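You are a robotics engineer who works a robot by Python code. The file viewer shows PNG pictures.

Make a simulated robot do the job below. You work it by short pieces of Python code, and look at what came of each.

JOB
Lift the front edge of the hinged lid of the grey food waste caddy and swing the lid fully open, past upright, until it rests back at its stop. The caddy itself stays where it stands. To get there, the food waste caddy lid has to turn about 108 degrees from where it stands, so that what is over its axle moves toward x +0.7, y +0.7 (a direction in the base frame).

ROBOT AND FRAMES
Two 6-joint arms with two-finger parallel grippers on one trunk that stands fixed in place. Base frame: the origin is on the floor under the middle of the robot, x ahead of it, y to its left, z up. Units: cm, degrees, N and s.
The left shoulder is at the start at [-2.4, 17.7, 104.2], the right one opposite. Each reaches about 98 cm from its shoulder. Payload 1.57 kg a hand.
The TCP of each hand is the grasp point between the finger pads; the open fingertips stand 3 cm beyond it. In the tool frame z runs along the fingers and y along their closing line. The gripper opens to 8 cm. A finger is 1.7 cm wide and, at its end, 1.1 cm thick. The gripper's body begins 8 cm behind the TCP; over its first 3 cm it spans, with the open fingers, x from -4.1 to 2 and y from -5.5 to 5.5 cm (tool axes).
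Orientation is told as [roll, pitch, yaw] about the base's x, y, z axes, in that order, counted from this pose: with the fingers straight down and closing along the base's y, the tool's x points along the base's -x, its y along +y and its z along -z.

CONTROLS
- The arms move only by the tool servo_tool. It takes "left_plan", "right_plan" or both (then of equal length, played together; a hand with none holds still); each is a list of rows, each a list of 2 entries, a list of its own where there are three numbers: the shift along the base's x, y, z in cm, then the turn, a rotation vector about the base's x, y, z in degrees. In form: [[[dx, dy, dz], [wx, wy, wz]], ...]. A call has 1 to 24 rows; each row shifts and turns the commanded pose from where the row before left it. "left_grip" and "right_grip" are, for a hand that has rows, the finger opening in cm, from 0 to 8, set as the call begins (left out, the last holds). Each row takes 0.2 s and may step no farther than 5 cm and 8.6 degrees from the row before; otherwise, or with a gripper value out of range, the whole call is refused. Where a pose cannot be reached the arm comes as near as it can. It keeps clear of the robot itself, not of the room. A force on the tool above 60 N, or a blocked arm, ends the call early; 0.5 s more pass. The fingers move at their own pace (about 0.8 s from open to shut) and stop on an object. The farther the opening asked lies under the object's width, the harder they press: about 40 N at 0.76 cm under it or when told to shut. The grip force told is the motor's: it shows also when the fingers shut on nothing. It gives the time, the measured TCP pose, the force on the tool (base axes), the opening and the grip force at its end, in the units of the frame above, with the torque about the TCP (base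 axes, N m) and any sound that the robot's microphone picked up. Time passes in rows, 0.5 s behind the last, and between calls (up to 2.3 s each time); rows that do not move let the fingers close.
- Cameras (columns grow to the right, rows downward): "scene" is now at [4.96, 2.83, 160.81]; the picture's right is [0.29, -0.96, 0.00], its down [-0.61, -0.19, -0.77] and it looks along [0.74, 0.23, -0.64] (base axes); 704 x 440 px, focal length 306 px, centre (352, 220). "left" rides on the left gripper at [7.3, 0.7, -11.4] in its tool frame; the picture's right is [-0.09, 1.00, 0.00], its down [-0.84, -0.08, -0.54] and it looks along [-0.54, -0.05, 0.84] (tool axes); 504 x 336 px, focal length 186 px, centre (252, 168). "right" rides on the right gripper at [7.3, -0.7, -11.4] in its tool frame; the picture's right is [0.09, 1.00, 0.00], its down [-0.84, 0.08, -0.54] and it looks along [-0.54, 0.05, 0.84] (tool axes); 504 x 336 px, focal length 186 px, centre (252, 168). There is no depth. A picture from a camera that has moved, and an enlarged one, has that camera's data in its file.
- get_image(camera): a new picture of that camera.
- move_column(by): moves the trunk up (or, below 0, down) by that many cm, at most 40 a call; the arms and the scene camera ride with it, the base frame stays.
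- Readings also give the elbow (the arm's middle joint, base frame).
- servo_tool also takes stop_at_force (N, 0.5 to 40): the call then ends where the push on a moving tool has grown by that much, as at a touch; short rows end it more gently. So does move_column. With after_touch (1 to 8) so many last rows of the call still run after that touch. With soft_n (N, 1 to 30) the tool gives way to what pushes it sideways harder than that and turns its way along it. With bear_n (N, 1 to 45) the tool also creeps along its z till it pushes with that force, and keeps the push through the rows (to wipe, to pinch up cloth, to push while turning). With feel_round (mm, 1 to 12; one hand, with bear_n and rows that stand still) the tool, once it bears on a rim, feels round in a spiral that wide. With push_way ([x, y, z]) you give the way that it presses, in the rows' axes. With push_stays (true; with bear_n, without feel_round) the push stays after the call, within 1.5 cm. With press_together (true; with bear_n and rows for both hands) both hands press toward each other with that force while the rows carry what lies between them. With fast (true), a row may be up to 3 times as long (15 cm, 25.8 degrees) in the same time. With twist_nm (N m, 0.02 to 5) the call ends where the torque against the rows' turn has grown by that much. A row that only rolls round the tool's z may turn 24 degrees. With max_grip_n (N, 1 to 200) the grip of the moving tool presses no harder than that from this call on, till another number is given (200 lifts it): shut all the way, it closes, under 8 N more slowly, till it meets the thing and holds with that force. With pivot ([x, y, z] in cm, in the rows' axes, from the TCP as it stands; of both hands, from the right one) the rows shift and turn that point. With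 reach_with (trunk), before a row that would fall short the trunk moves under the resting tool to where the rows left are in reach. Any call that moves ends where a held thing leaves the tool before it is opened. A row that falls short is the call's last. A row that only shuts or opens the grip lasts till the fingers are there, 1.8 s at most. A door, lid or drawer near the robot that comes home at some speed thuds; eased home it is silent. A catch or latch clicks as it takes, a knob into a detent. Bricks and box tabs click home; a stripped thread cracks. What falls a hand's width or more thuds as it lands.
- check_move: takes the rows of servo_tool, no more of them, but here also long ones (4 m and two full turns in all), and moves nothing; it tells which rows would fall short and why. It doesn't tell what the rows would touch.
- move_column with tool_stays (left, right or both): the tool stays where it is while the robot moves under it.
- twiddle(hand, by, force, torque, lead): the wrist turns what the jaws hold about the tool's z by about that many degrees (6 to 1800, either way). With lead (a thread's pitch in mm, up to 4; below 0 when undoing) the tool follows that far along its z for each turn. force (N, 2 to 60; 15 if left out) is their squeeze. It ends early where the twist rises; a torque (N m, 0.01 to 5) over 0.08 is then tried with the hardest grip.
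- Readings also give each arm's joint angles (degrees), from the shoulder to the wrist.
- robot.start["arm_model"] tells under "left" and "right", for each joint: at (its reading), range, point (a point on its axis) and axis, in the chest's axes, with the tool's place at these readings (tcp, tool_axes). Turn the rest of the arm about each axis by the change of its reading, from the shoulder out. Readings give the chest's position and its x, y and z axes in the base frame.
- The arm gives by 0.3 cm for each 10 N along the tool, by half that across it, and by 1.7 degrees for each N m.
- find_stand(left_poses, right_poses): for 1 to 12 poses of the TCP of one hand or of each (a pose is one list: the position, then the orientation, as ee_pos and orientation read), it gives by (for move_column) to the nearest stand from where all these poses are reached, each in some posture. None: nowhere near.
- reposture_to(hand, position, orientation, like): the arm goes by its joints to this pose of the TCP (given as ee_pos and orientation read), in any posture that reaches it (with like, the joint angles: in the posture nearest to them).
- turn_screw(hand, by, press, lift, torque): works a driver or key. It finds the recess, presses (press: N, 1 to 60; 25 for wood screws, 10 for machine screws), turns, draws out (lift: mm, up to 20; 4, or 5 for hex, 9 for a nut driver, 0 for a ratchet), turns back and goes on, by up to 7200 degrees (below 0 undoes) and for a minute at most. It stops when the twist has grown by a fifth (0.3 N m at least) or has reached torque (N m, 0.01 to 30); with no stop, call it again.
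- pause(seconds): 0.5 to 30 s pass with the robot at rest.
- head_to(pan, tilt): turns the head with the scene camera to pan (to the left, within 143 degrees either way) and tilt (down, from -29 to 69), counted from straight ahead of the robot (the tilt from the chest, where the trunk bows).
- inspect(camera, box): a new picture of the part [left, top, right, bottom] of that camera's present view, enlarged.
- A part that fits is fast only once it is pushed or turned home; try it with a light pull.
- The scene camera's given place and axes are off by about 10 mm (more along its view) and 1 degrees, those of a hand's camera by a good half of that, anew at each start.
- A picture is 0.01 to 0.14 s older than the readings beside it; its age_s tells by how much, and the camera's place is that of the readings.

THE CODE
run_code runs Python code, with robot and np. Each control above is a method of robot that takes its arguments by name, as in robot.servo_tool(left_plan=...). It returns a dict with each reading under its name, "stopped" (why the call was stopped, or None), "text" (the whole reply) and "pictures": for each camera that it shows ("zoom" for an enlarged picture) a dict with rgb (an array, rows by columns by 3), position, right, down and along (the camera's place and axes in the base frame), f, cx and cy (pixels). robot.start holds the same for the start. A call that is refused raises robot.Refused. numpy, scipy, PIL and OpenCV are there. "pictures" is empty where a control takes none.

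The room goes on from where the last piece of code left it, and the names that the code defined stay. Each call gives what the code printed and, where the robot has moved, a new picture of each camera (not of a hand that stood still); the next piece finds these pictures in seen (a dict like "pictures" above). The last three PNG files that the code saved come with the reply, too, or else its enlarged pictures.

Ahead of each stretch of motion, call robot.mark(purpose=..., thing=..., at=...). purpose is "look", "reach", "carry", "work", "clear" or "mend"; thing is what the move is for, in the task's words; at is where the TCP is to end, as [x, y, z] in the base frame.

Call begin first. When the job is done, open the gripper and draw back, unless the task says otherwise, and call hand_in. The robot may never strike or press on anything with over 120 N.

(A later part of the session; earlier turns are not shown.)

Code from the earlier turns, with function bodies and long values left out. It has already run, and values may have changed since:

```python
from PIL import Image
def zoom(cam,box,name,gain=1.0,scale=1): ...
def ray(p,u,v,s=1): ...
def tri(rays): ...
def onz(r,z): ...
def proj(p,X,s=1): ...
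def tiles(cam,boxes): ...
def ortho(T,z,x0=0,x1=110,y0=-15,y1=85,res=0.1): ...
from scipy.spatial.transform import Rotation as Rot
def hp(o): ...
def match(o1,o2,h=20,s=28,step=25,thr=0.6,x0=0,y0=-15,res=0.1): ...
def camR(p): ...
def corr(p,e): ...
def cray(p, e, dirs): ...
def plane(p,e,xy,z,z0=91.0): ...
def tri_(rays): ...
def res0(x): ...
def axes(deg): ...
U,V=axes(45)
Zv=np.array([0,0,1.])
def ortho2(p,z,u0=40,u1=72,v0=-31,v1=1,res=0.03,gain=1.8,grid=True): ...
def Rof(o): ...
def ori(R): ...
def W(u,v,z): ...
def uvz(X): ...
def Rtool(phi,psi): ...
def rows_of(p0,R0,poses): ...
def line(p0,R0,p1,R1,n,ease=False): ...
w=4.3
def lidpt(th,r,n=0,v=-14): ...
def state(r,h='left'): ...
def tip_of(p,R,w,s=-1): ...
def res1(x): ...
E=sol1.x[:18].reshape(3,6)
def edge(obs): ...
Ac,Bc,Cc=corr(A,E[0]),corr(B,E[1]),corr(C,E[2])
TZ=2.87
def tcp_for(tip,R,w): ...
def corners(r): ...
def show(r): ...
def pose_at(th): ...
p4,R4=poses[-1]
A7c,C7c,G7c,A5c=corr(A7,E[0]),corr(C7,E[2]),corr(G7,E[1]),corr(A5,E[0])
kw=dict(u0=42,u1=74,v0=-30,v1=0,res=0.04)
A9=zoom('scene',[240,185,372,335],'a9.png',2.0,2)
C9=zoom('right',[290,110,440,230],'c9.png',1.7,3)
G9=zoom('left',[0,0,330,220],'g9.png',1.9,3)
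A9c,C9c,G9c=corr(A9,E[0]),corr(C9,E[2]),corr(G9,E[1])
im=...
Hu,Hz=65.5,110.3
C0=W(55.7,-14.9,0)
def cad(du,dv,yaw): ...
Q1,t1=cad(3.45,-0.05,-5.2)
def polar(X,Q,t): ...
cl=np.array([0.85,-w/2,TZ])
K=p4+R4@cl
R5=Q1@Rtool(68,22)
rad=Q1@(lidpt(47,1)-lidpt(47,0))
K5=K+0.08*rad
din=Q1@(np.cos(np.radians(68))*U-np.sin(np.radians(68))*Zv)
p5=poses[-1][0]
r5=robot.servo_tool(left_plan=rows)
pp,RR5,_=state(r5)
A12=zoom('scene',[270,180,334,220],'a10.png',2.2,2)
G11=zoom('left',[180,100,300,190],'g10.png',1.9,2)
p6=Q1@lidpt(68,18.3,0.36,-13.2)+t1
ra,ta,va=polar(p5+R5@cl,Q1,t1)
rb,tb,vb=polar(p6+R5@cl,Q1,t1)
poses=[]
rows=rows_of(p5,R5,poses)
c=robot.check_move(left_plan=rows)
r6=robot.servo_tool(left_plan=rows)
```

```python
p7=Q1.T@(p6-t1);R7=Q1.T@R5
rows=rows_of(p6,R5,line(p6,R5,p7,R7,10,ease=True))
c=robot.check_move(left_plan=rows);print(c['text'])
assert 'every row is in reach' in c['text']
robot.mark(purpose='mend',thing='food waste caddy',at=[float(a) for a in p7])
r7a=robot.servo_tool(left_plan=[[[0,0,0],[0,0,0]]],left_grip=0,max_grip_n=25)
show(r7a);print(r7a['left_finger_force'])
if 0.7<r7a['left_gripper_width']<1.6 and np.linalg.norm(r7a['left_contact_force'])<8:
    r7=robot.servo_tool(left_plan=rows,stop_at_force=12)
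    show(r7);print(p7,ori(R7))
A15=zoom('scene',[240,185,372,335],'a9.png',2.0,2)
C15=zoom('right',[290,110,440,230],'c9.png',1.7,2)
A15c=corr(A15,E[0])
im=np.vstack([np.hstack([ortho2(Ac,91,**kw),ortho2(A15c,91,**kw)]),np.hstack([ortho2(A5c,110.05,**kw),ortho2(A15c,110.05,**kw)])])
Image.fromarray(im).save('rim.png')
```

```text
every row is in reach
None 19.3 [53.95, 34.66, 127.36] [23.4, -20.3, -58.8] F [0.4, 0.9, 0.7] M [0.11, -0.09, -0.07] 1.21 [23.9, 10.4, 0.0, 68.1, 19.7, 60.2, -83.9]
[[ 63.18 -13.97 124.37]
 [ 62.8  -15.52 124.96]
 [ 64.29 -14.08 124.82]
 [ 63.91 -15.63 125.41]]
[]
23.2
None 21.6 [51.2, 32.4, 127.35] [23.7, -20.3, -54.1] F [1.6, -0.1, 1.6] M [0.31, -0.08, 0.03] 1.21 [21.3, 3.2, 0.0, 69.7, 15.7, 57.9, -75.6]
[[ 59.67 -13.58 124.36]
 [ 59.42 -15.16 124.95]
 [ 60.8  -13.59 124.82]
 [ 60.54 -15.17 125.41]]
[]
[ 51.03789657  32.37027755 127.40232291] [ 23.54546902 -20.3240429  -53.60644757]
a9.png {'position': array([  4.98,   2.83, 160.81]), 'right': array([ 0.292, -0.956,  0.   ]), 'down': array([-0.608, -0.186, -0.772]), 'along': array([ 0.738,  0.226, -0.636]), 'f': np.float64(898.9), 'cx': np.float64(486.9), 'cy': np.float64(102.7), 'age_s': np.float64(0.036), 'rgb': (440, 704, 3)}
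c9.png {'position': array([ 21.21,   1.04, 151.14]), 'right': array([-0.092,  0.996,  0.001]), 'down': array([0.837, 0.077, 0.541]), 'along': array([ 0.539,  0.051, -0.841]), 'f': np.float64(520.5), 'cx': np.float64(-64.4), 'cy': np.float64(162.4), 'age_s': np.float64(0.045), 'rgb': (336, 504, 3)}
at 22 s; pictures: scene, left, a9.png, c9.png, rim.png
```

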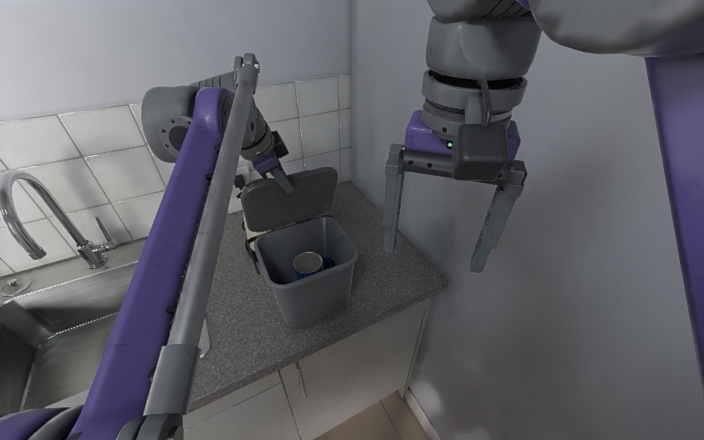

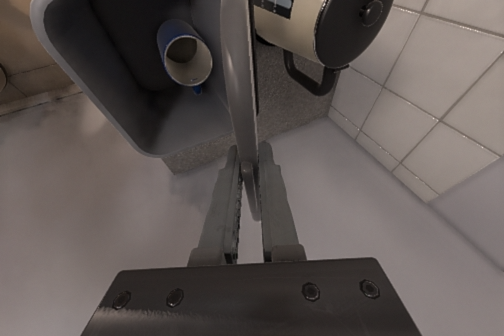

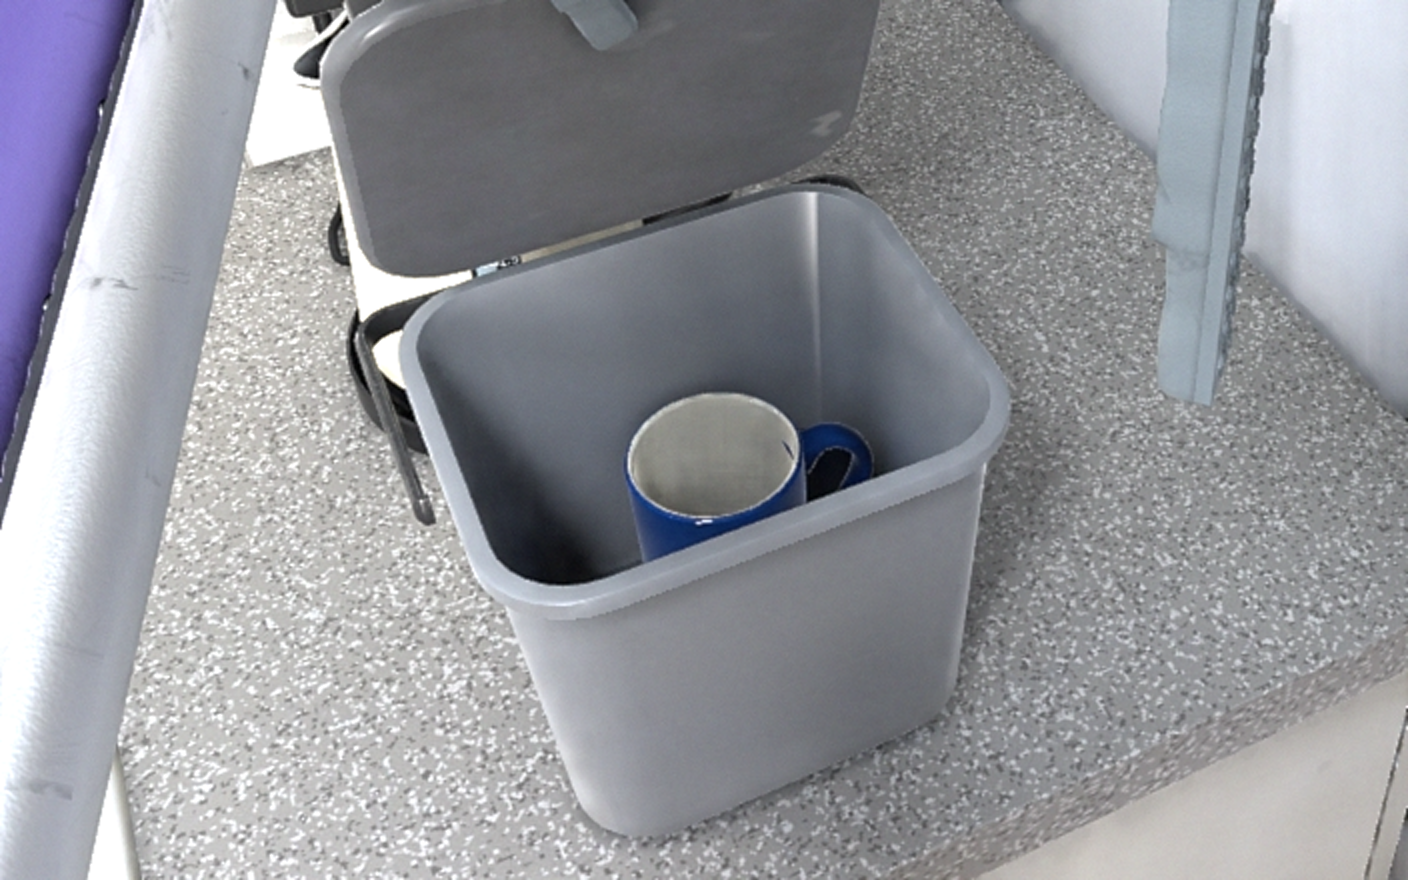

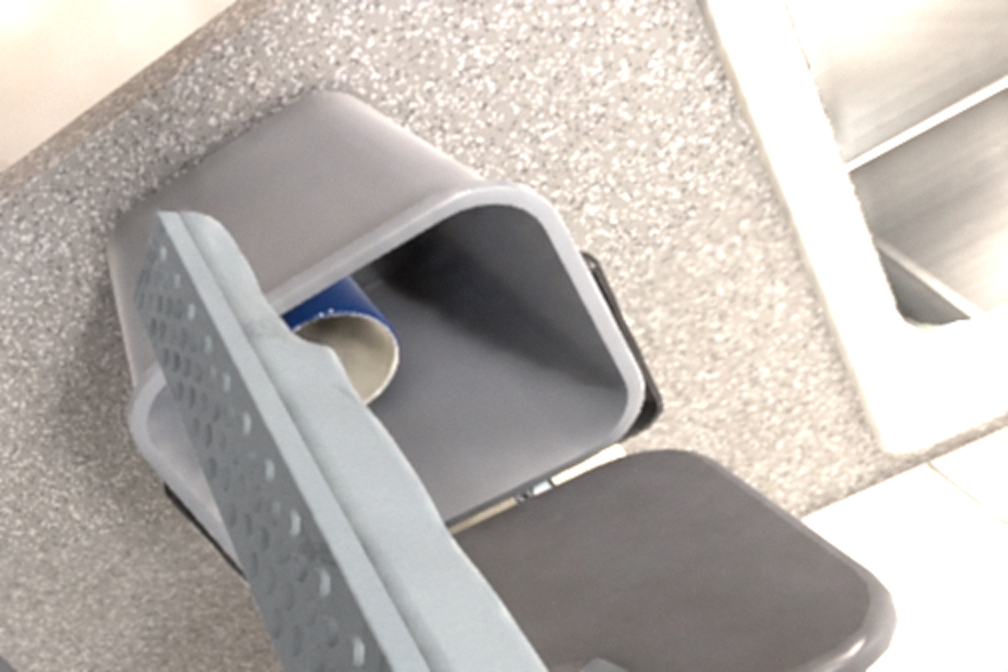

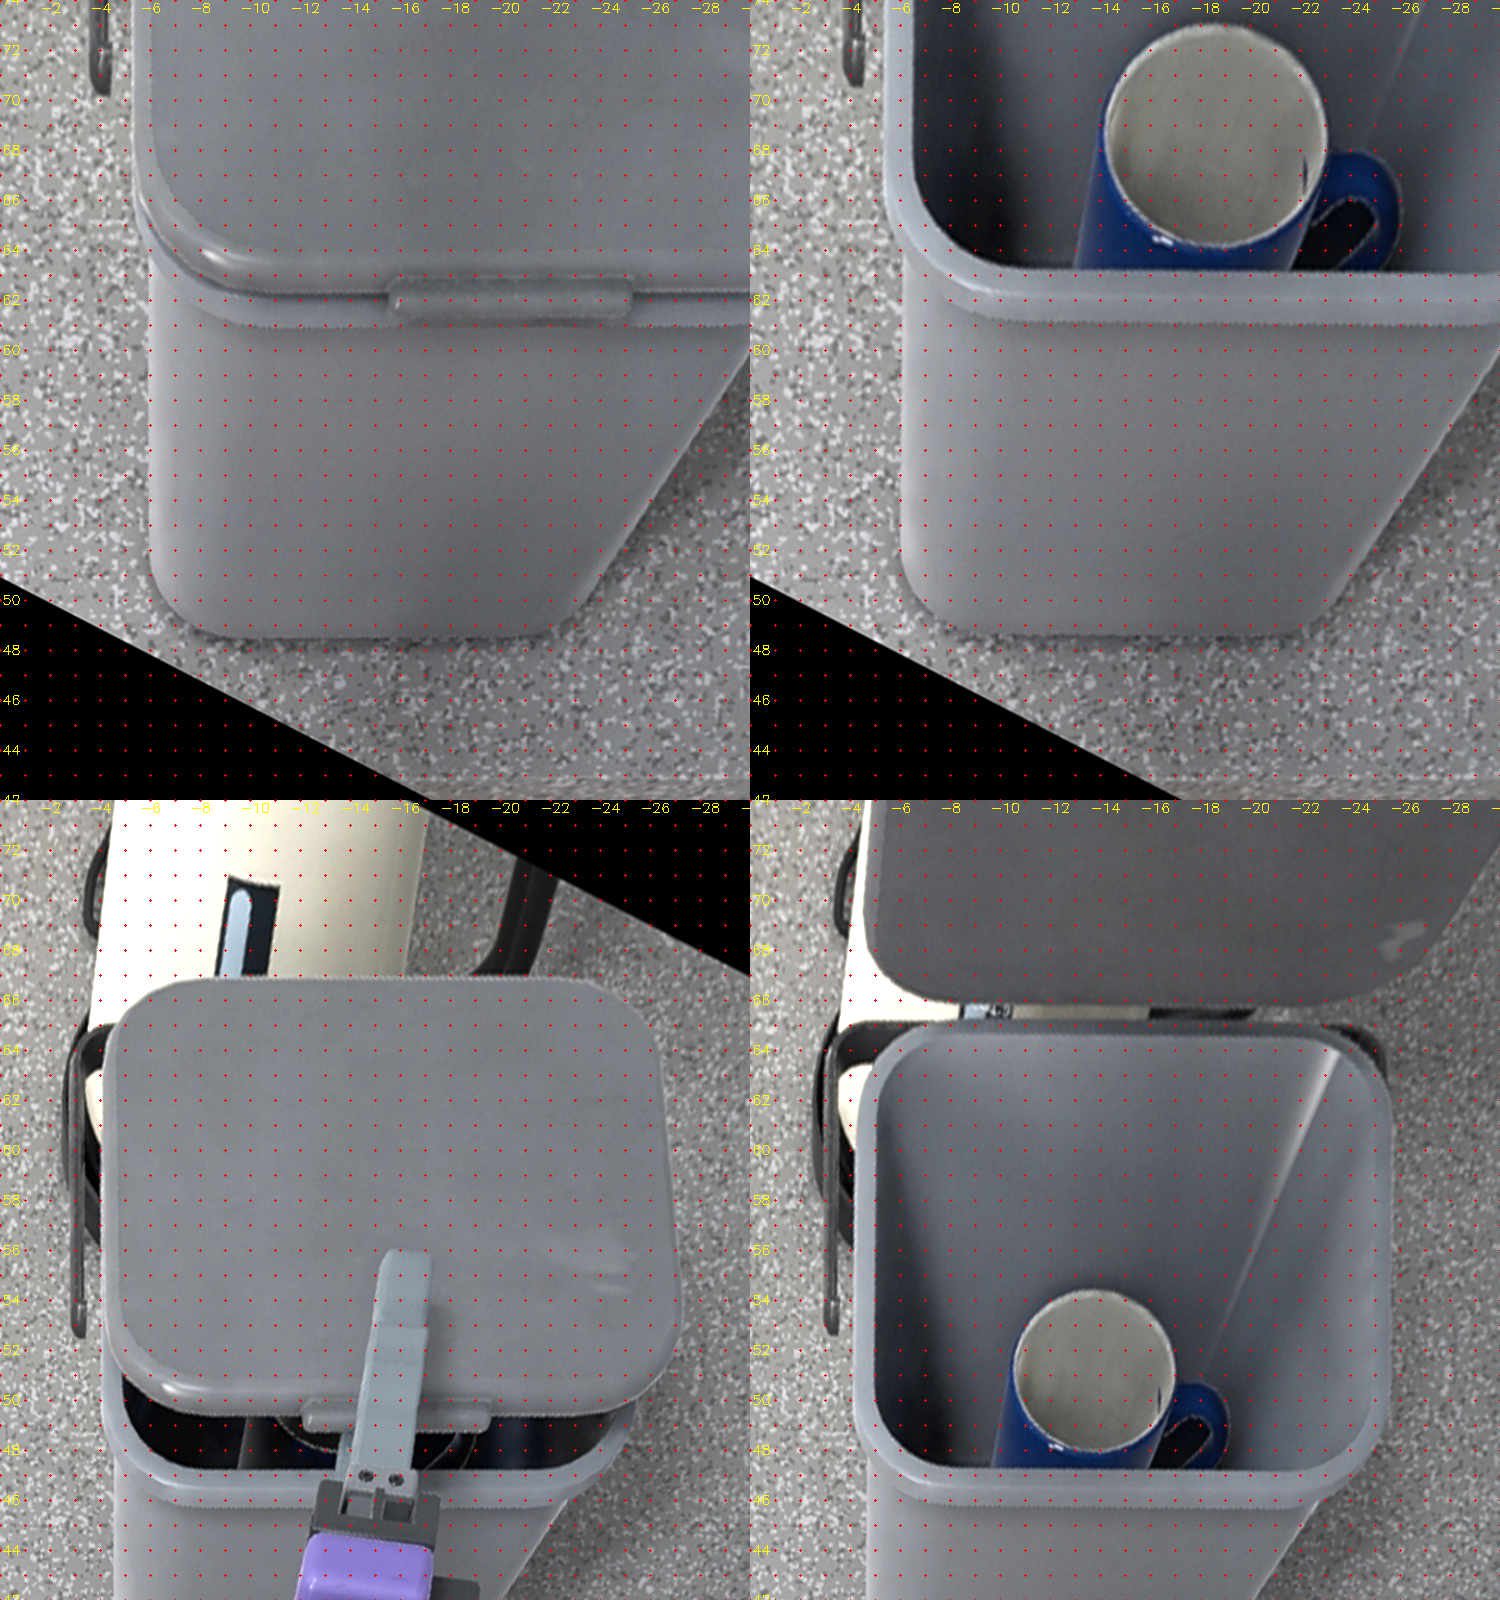

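```python
from matplotlib.path import Path as MP
```

```text
Traceback (most recent call last):
  File "code23", line 1, in <module>
    from matplotlib.path import Path as MP
ModuleNotFoundError: No module named 'matplotlib'
at 22 s; pictures: none, as the robot has not moved
```

```python
def free_range(p,R,ww,near):
    pts=np.array([p+R@np.array([x,s*(ww/2+t),z]) for s in(-1,1) for x in(-.85,.85) for t in (0,.3,.6,1.0) for z in np.arange(2.95,-6,-0.05)])
    du=Hu-pts@U;dz=pts[:,2]-Hz
    def ok(th):
        t=np.radians(th);r=du*np.cos(t)+dz*np.sin(t);n=-du*np.sin(t)+dz*np.cos(t)
        return not (((r<19.1)&(n>-0.25)&(n<0.96))|((r<19.75)&(n>-0.15)&(n<0.55))).any()
    ths=np.arange(near-2,near+20,0.1);m=np.array([ok(t) for t in ths])
    i=np.argmax(~m);i+=np.argmax(m[i:]);j=i+np.argmax(~m[i:])
    return round(ths[i],1),round(ths[j],1)
I3=np.eye(3)
w2=3.6;cl2=np.array([0.85,-w2/2,TZ])
ra,ta,va=polar(p7+R7@cl2,I3,0);print(ra,ta,va)
def pose2(s,tend=105.0,phe=78,pse=32):
    R=Rtool(68+(phe-68)*s,22+(pse-22)*s)
    return lidpt(ta+(tend-ta)*s,ra+0.1*s,0,va)-R@cl2,R
for s in np.linspace(0,1,9):
    p,R=pose2(s);print(round(s,2),free_range(p,R,w2,ta+(105-ta)*s),polar(p+R@np.array([0.85,w2/2,TZ]),I3,0))
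for phe,pse in [(78,32),(72,32),(68,30)]:
    full=[pose2(s,107,phe,pse) for s in np.linspace(0,1,9)[1:]]
    pe,Re=full[-1]
    full+=[(pe-Re[:,2]*d,Re) for d in (2,4,6,8,10,12)]
    print(phe,pse,robot.check_move(left_plan=rows_of(p7,R7,full))['text'])
```

```text
15.39 62.7 -13.49
0.0 (np.float64(64.5), np.float64(71.7)) (np.float64(15.47), np.float64(76.1), np.float64(-13.49))
0.12 (np.float64(69.0), np.float64(76.3)) (np.float64(15.75), np.float64(81.2), np.float64(-13.49))
0.25 (np.float64(74.3), np.float64(80.8)) (np.float64(15.99), np.float64(86.3), np.float64(-13.49))
0.38 (np.float64(79.6), np.float64(85.5)) (np.float64(16.25), np.float64(91.3), np.float64(-13.49))
0.5 (np.float64(84.8), np.float64(90.0)) (np.float64(16.5), np.float64(96.2), np.float64(-13.49))
0.62 (np.float64(90.1), np.float64(94.7)) (np.float64(16.74), np.float64(101.1), np.float64(-13.49))
0.75 (np.float64(95.5), np.float64(99.5)) (np.float64(16.98), np.float64(106.0), np.float64(-13.49))
0.88 (np.float64(100.8), np.float64(104.2)) (np.float64(17.21), np.float64(110.8), np.float64(-13.49))
1.0 (np.float64(106.1), np.float64(109.0)) (np.float64(17.42), np.float64(115.6), np.float64(-13.49))
78 32 left hand would fall short: row 11, 12, 13, 14 (row 11: the arm is stretched; short by 2.1 cm and 0.0 degrees; no clear posture reaches the last pose from here; it does with the tool turned by [16.0, -20.0, 16.0] degrees about the base axes; with reach_with the robot looks for a place from which the rows are in reach)
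72 32 left hand would fall short: row 14 (row 14: the arm can't take that pose from this posture; short by 1.9 cm and 0.0 degrees; no clear posture reaches the last pose from here; it does with the tool turned by [7.0, -11.0, 8.0] degrees about the base axes; with reach_with the robot looks for a place from which the rows are in reach)
68 30 every row is in reach
at 22 s; pictures: scene
```

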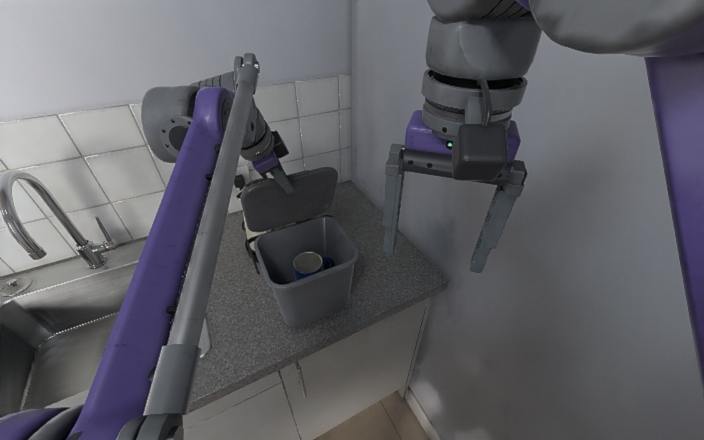

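```python
w2=4.3;cl2=np.array([0.85,-w2/2,TZ])
ra,ta,va=polar(p7+R7@cl2,I3,0)
TE=105.2
for s in np.linspace(0,1,9):
    p,R=pose2(s,TE,70,31);fr=free_range(p,R,w2,ta+(TE-ta)*s);print(round(s,2),fr,polar(p+R@np.array([0.85,w2/2,TZ]),I3,0))
assert fr[1]-fr[0]>2.8
ss=np.linspace(0,1,21)[1:];ss=0.25*ss+0.75*(3*ss**2-2*ss**3)
poses=[(p7,R7)]*2+[pose2(s,TE,70,31) for s in ss]
rows=rows_of(p7,R7,poses);p8,R8=poses[-1]
c=robot.check_move(left_plan=rows);print(c['text'])
assert 'every row is in reach' in c['text']
robot.mark(purpose='work',thing='food waste caddy lid',at=[float(a) for a in p8])
r8=robot.servo_tool(left_plan=rows,left_grip=w2)
show(r8);print(p8,ori(R8),free_range(*state(r8),TE))
A16=zoom('scene',[220,135,380,335],'a9.png',2.0,2)
A17=zoom('scene',[230,130,326,190],'a10.png',2.2,2)
G16=zoom('left',[180,100,330,220],'g10.png',1.9,3)
```

```text
0.0 (np.float64(63.4), np.float64(72.7)) (np.float64(15.52), np.float64(77.3), np.float64(-13.49))
0.12 (np.float64(67.9), np.float64(77.2)) (np.float64(15.92), np.float64(82.5), np.float64(-13.49))
0.25 (np.float64(73.3), np.float64(81.8)) (np.float64(16.31), np.float64(87.5), np.float64(-13.49))
0.38 (np.float64(78.8), np.float64(86.6)) (np.float64(16.68), np.float64(92.5), np.float64(-13.49))
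0.5 (np.float64(84.2), np.float64(91.2)) (np.float64(17.04), np.float64(97.4), np.float64(-13.49))
0.62 (np.float64(89.8), np.float64(96.1)) (np.float64(17.39), np.float64(102.2), np.float64(-13.49))
0.75 (np.float64(95.3), np.float64(101.0)) (np.float64(17.73), np.float64(107.0), np.float64(-13.49))
0.88 (np.float64(100.8), np.float64(105.8)) (np.float64(18.04), np.float64(111.6), np.float64(-13.49))
1.0 (np.float64(106.3), np.float64(110.6)) (np.float64(18.34), np.float64(116.2), np.float64(-13.49))
every row is in reach
None 26.9 [58.84, 40.98, 128.77] [22.9, -29.0, -56.7] F [-0.1, 0.9, -0.5] M [-0.03, 0.02, 0.01] 4.28 [30.7, 25.0, 0.0, 62.1, 31.4, 62.5, -89.7]
[[ 69.56 -13.38 125.32]
 [ 69.25 -14.83 126.14]
 [ 73.58 -13.39 126.77]
 [ 73.28 -14.84 127.6 ]]
[]
[ 58.92944772  40.91175468 128.73548993] [ 23.00703986 -28.94550128 -56.6129698 ] (np.float64(106.2), np.float64(110.5))
a9.png {'position': array([  4.96,   2.83, 160.81]), 'right': array([ 0.292, -0.956,  0.   ]), 'down': array([-0.608, -0.186, -0.772]), 'along': array([ 0.738,  0.226, -0.636]), 'f': np.float64(674.2), 'cx': np.float64(466.4), 'cy': np.float64(187.0), 'age_s': np.float64(0.017), 'rgb': (440, 704, 3)}
a10.png {'position': array([  4.96,   2.83, 160.81]), 'right': array([ 0.292, -0.956,  0.   ]), 'down': array([-0.608, -0.186, -0.772]), 'along': array([ 0.738,  0.226, -0.636]), 'f': np.float64(2247.2), 'cx': np.float64(894.7), 'cy': np.float64(660.0), 'age_s': np.float64(0.017), 'rgb': (440, 704, 3)}
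g10.png {'position': array([ 49.15,  48.41, 134.74]), 'right': array([0.708, 0.593, 0.385]), 'down': array([ 0.04 , -0.577,  0.816]), 'along': array([ 0.706, -0.562, -0.432]), 'f': np.float64(520.5), 'cx': np.float64(243.6), 'cy': np.float64(190.4), 'age_s': np.float64(0.016), 'rgb': (336, 504, 3)}
at 27 s; pictures: scene, left, a9.png, a10.png, g10.png
```

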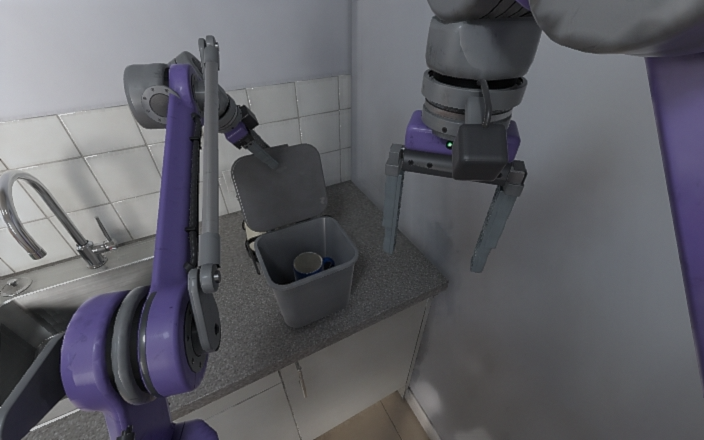

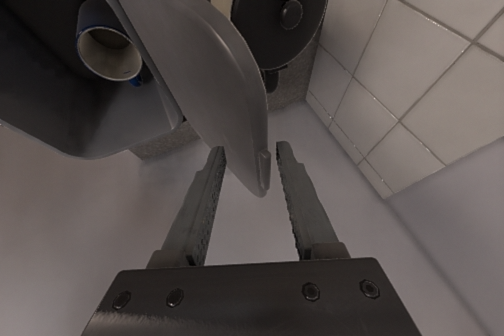

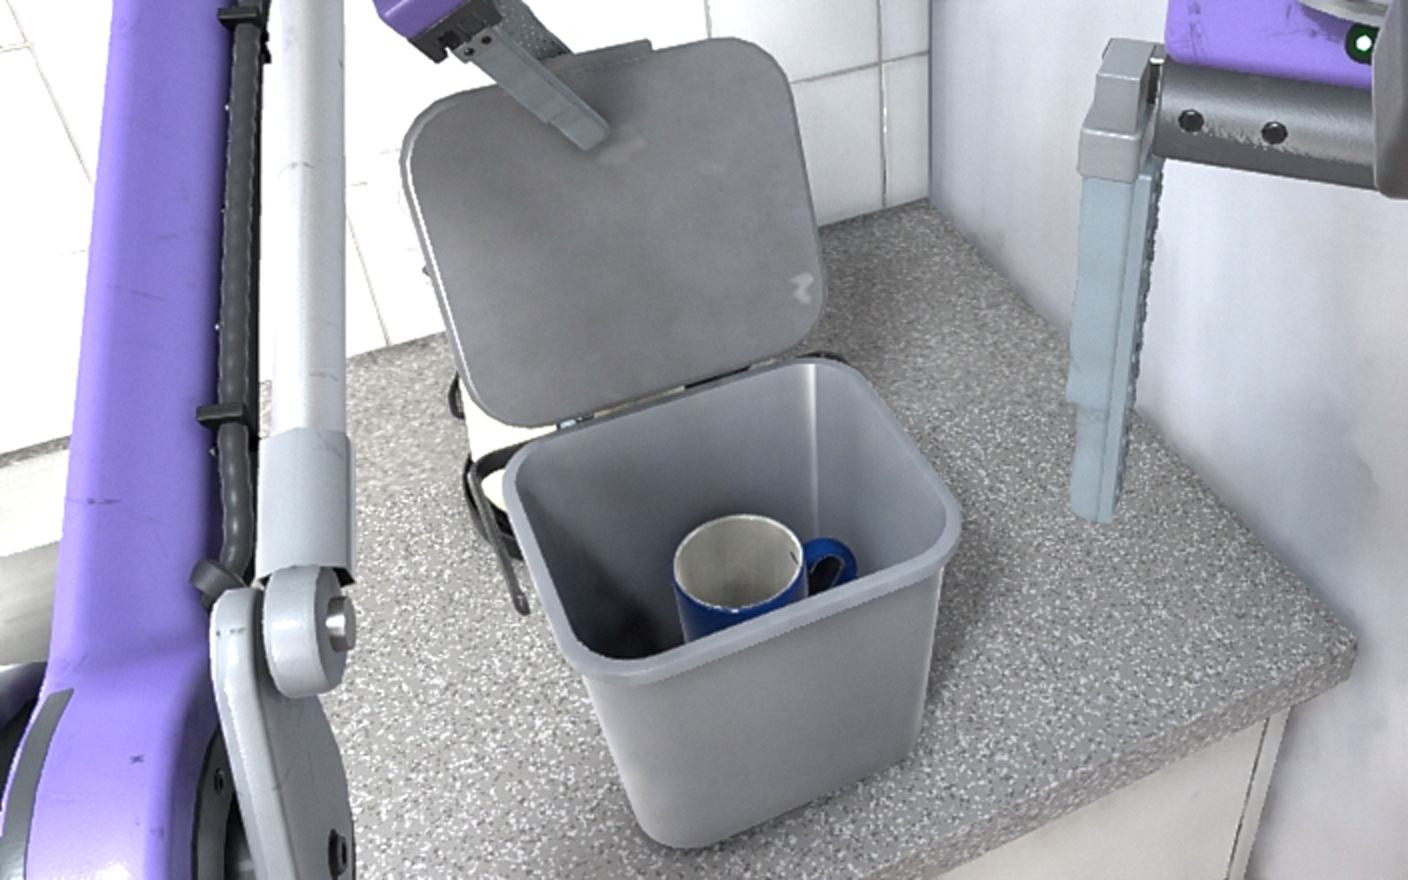

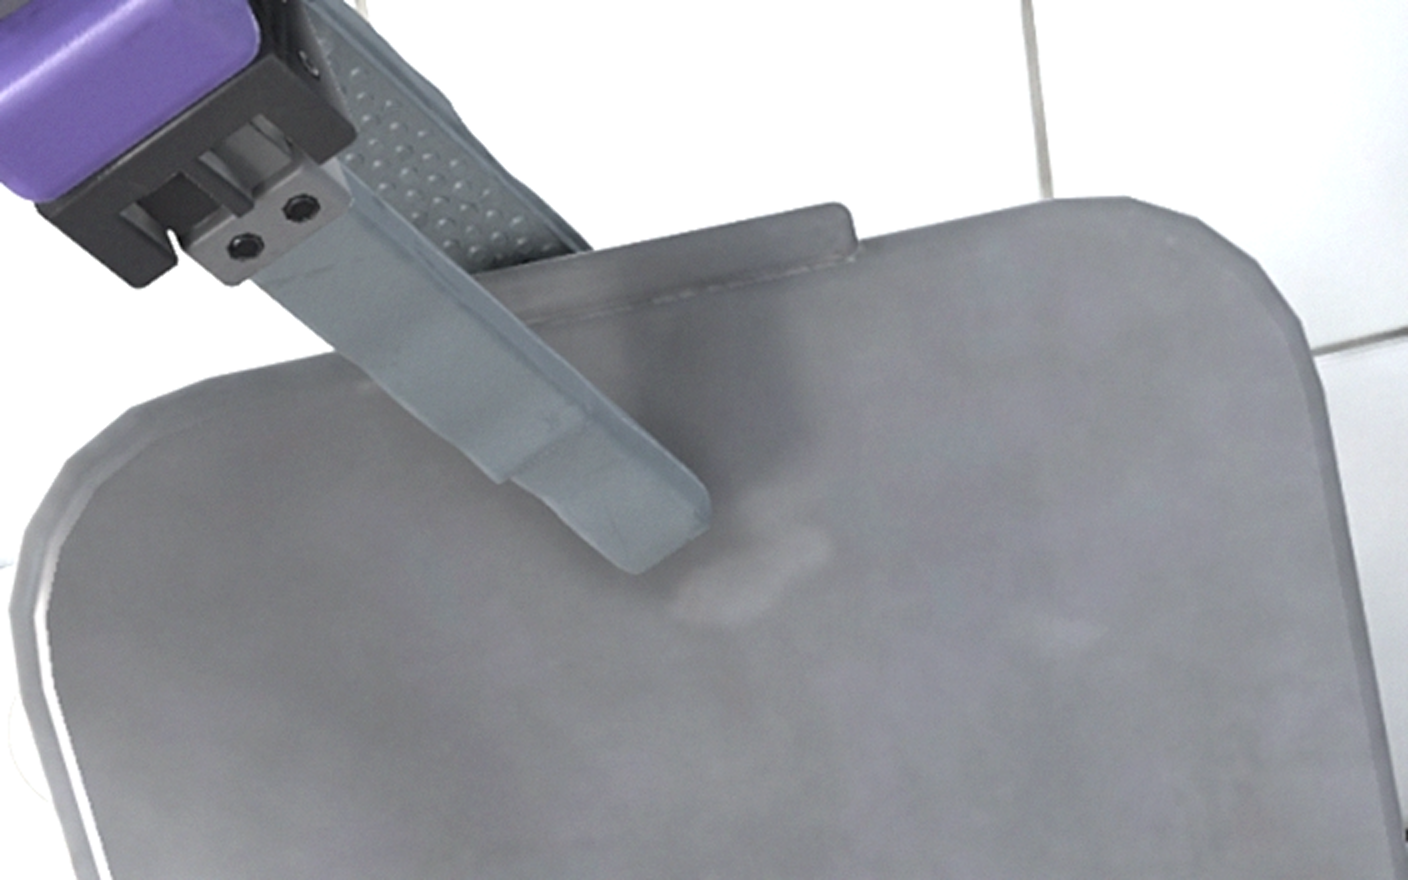

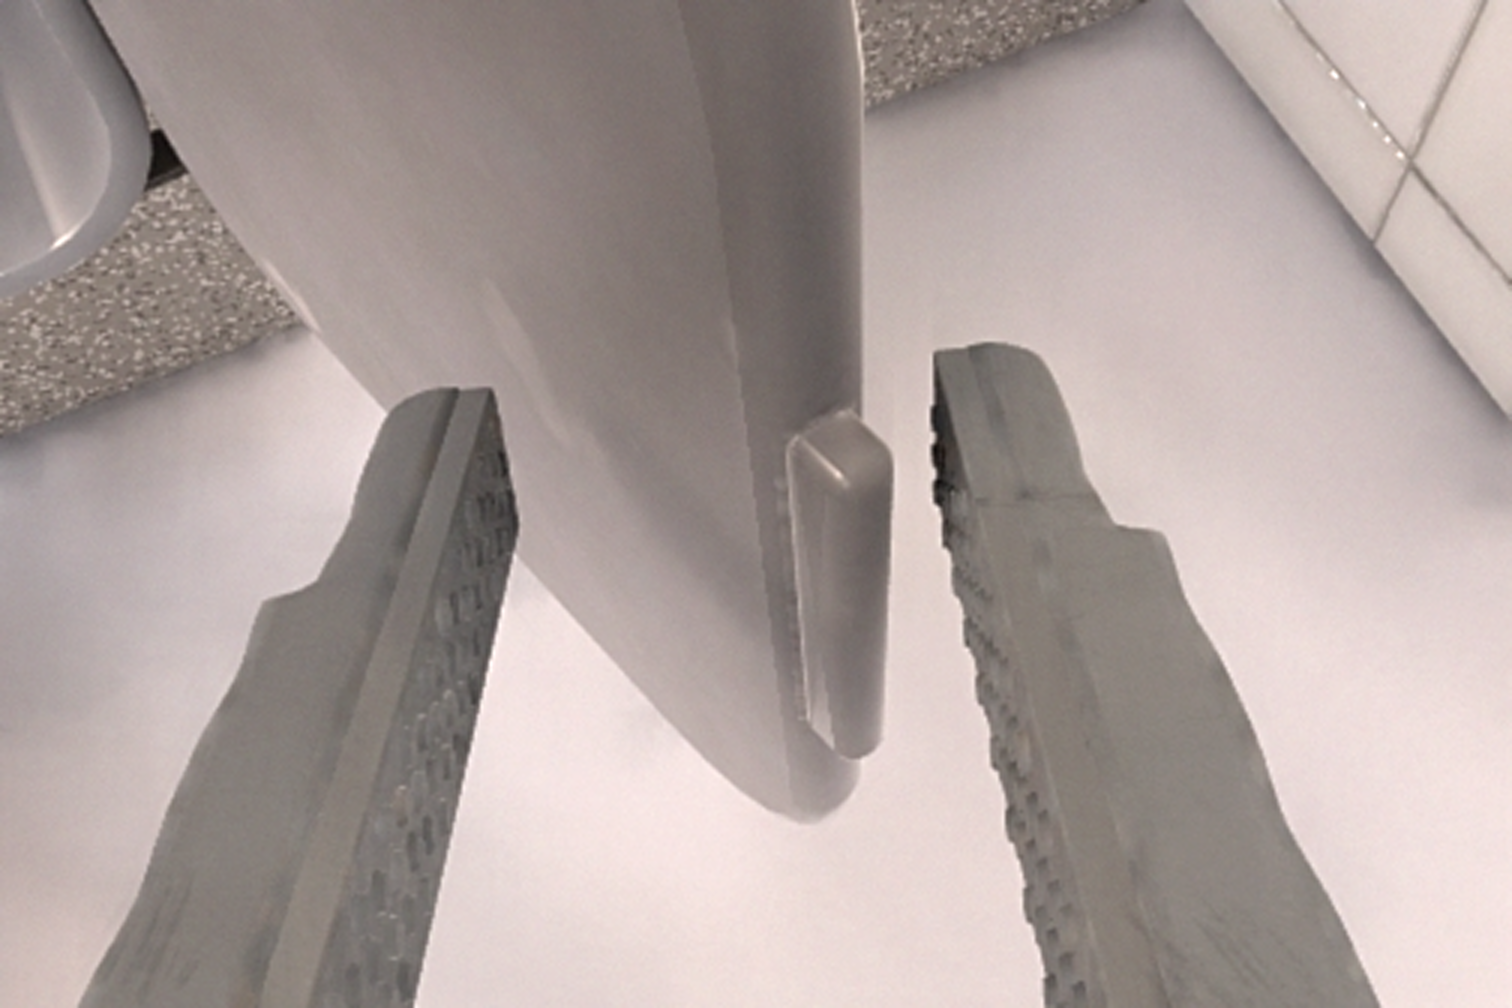

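```python
G16c,A17c=corr(G16,E[1]),corr(A17,E[0])
X,e=tri([ray(A17c,833,222,2),ray(G16c,856,730,3)]);print(uvz(X),e,polar(X,I3,0))
o,d=ray(G16c,851,462,3);X=o+d*(-11.75-o@V)/(d@V);print(uvz(X),polar(X,I3,0))
C17=zoom('right',[300,150,490,290],'c17.png',1.6,3)
A18=zoom('scene',[240,185,372,335],'a9.png',2.0,2)
im=np.vstack([np.hstack([ortho2(Ac,91,**kw),ortho2(corr(A18,E[0]),91,**kw)]),np.hstack([ortho2(A5c,110.05,**kw),ortho2(corr(A18,E[0]),110.05,**kw)])])
Image.fromarray(im).save('rim.png')
G17=zoom('left',[185,115,269,171],'g17.png',1.9,3)
```

```text
[ 71.73 -18.2  128.57] [0.08, 0.08] (np.float64(19.3), np.float64(108.8), np.float64(-18.2))
[ 71.71 -11.75 128.69] (np.float64(19.41), np.float64(108.7), np.float64(-11.75))
c17.png {'position': array([ 21.2 ,   1.04, 151.14]), 'right': array([-0.092,  0.996,  0.001]), 'down': array([0.837, 0.077, 0.542]), 'along': array([ 0.539,  0.051, -0.841]), 'f': np.float64(446.2), 'cx': np.float64(-91.2), 'cy': np.float64(43.2), 'age_s': np.float64(0.027), 'rgb': (336, 504, 3)}
a9.png {'position': array([  4.96,   2.83, 160.81]), 'right': array([ 0.292, -0.956,  0.   ]), 'down': array([-0.608, -0.186, -0.772]), 'along': array([ 0.738,  0.226, -0.636]), 'f': np.float64(898.9), 'cx': np.float64(486.9), 'cy': np.float64(102.7), 'age_s': np.float64(0.017), 'rgb': (440, 704, 3)}
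g17.png {'position': array([ 49.15,  48.41, 134.74]), 'right': array([0.708, 0.593, 0.385]), 'down': array([ 0.04 , -0.577,  0.816]), 'along': array([ 0.706, -0.562, -0.432]), 'f': np.float64(1115.4), 'cx': np.float64(402.0), 'cy': np.float64(318.0), 'age_s': np.float64(0.016), 'rgb': (336, 504, 3)}
at 27 s; pictures: a9.png, rim.png, g17.png
```

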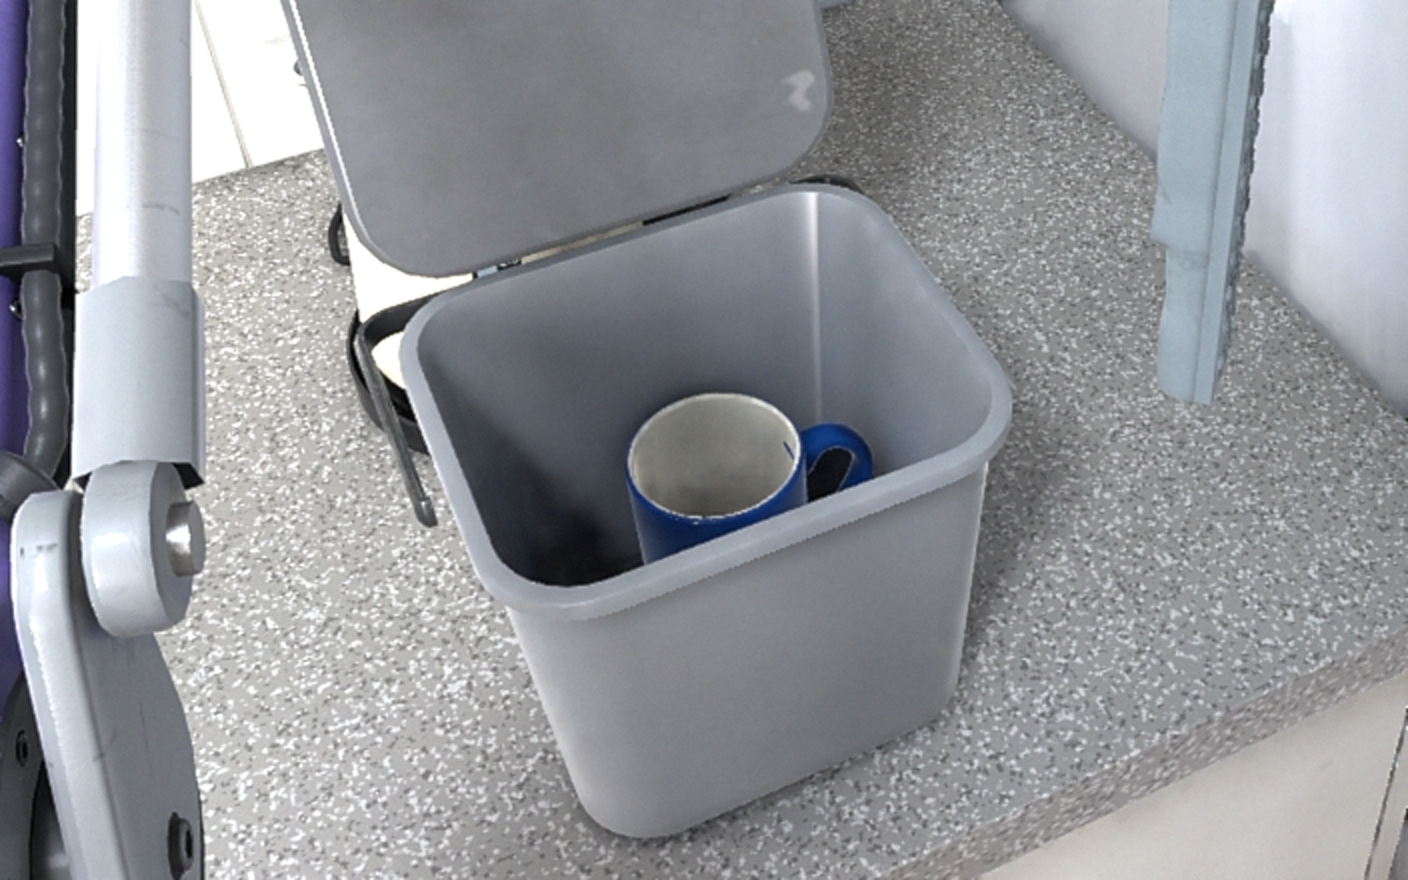

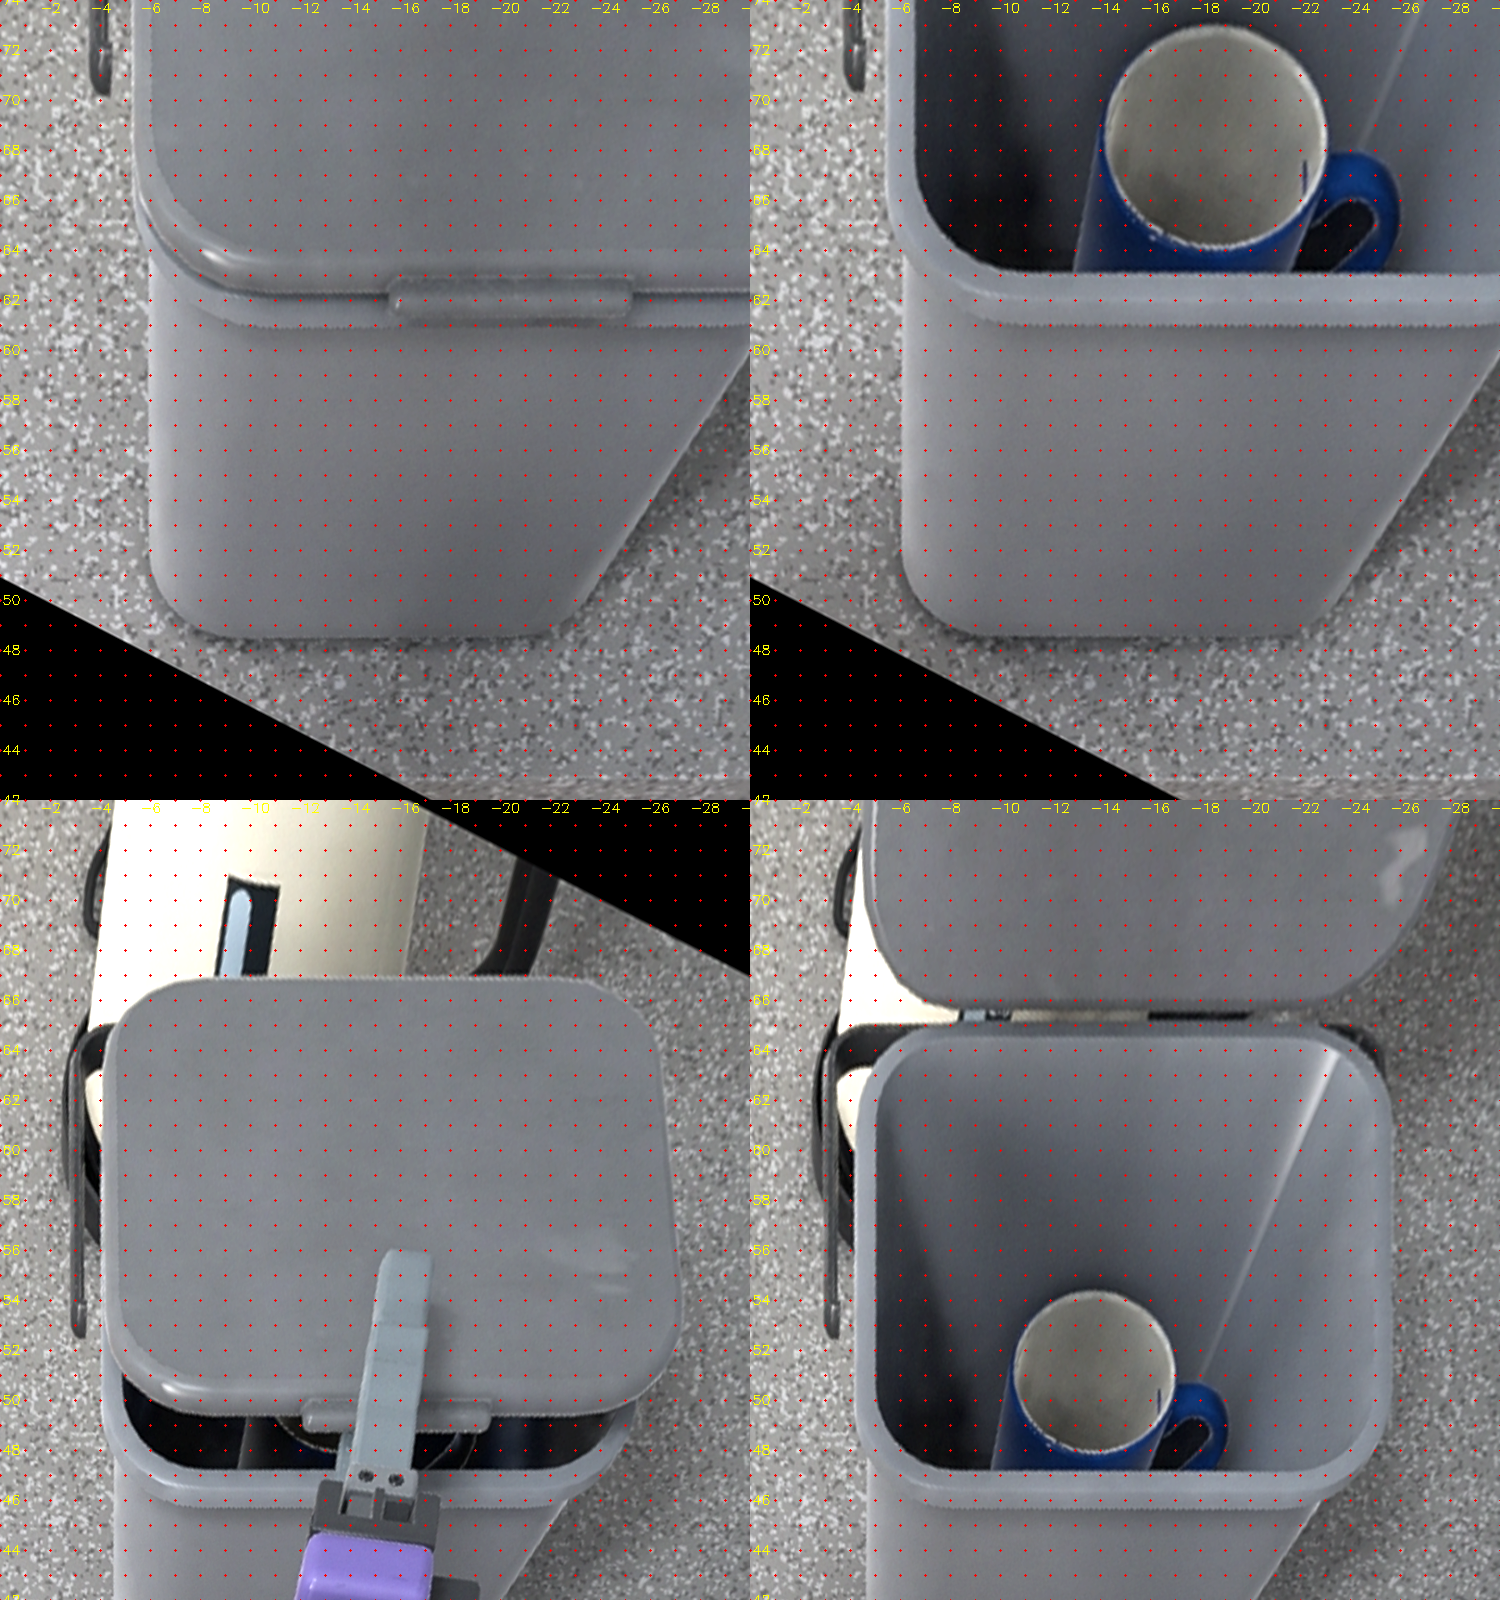

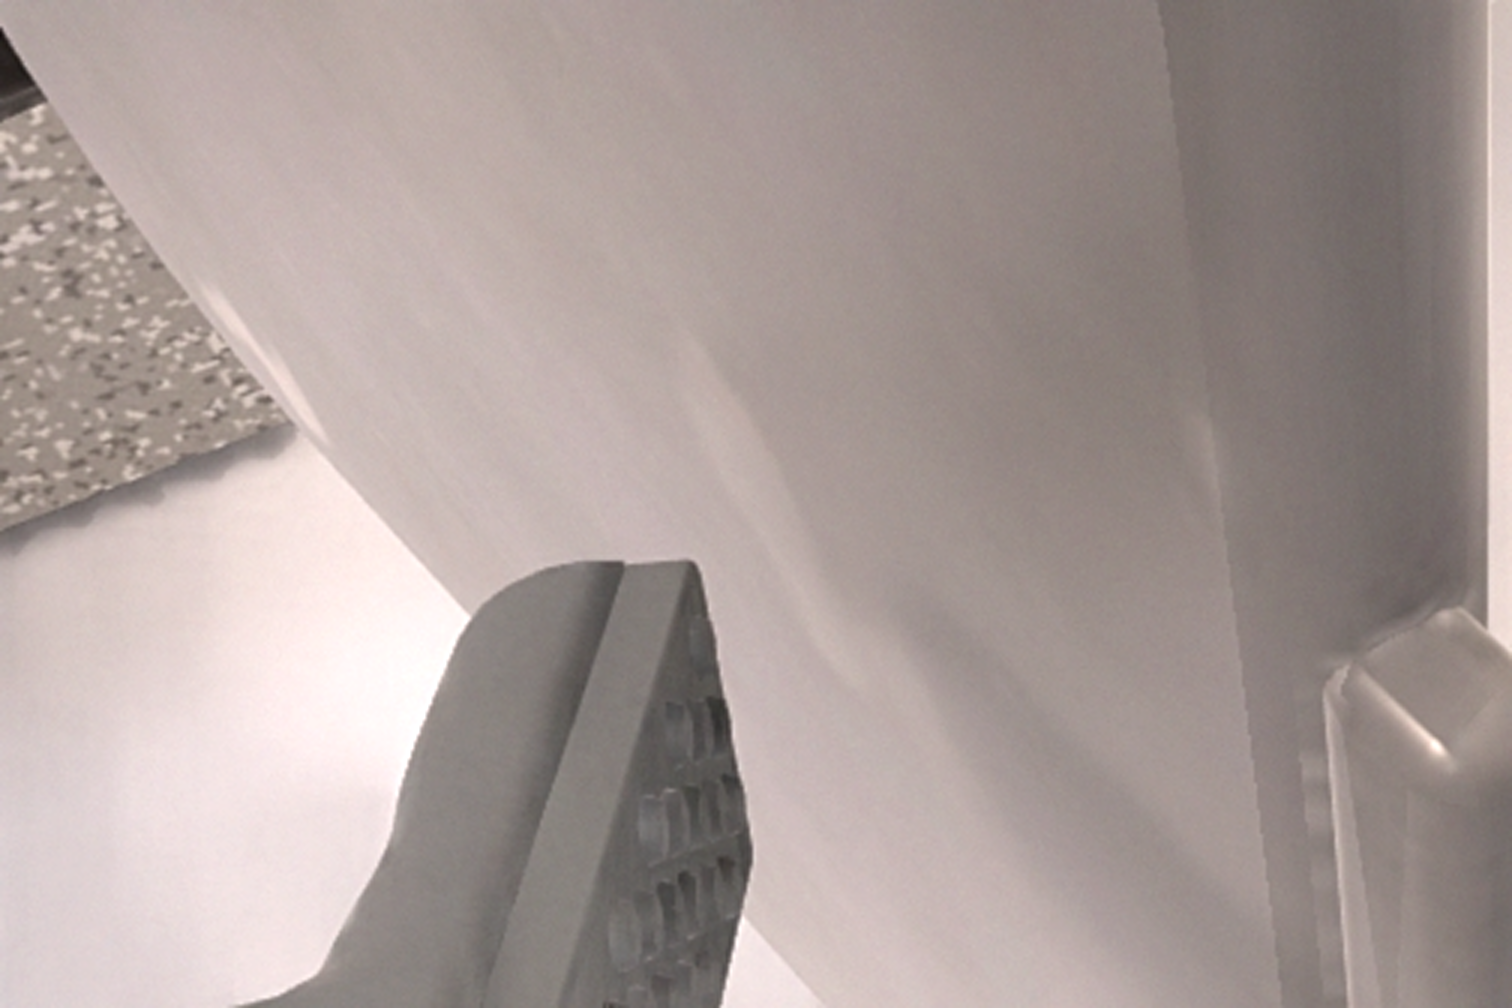

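```python
b0=p8;b1=p8-R8[:,2]*10;b2=b1-U*12+V*4+Zv*1
ss=np.linspace(0,1,13)[1:];ss=0.3*ss+0.7*(3*ss**2-2*ss**3)
poses=[((1-s)**2*b0+2*s*(1-s)*b1+s*s*b2,R8) for s in ss]
top=np.array([71.75,128.7])
for ww in (4.3,8):
    print([round(float(np.linalg.norm(uvz(p+R@np.array([.85,ww/2,3]))[[0,2]]-top)),1) for p,R in poses])
rows=rows_of(p8,R8,poses)
c=robot.check_move(left_plan=rows);print(c['text'])
assert 'every row is in reach' in c['text']
robot.mark(purpose='clear',thing='food waste caddy lid',at=[float(a) for a in b2])
r9=robot.servo_tool(left_plan=rows,left_grip=8)
show(r9)
A19=zoom('scene',[220,135,380,335],'a9.png',2.0,2)
A20=zoom('scene',[230,130,326,190],'a10.png',2.2,2)
C20=zoom('right',[280,110,490,290],'c17.png',1.4,2)
```

```text
[2.2, 1.3, 0.8, 2.0, 3.6, 5.4, 7.2, 9.1, 11.0, 12.6, 14.0, 14.8]
[3.5, 3.0, 2.6, 2.8, 3.8, 5.1, 6.7, 8.4, 10.0, 11.6, 12.8, 13.6]
every row is in reach
None 29.6 [41.77, 36.75, 137.94] [23.0, -29.1, -56.7] F [-0.2, 0.0, -0.4] M [0.0, 0.0, 0.03] 7.98 [39.5, 0.7, 0.0, 52.4, 34.8, 67.2, -97.8]
[[ 52.76  -4.31 133.86]
 [ 52.46  -5.76 134.68]
 [ 60.26  -4.31 136.58]
 [ 59.96  -5.76 137.41]]
[]
a9.png {'position': array([  4.95,   2.82, 160.81]), 'right': array([ 0.292, -0.956,  0.   ]), 'down': array([-0.608, -0.186, -0.772]), 'along': array([ 0.738,  0.226, -0.636]), 'f': np.float64(674.2), 'cx': np.float64(466.4), 'cy': np.float64(187.0), 'age_s': np.float64(0.025), 'rgb': (440, 704, 3)}
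a10.png {'position': array([  4.95,   2.82, 160.81]), 'right': array([ 0.292, -0.956,  0.   ]), 'down': array([-0.608, -0.186, -0.772]), 'along': array([ 0.738,  0.226, -0.636]), 'f': np.float64(2247.2), 'cx': np.float64(894.7), 'cy': np.float64(660.0), 'age_s': np.float64(0.025), 'rgb': (440, 704, 3)}
c17.png {'position': array([ 21.19,   1.03, 151.14]), 'right': array([-0.092,  0.996,  0.001]), 'down': array([0.837, 0.077, 0.542]), 'along': array([ 0.539,  0.051, -0.841]), 'f': np.float64(347.0), 'cx': np.float64(33.6), 'cy': np.float64(108.3), 'age_s': np.float64(0.034), 'rgb': (336, 504, 3)}
at 30 s; pictures: scene, left, a9.png, a10.png, c17.png
```

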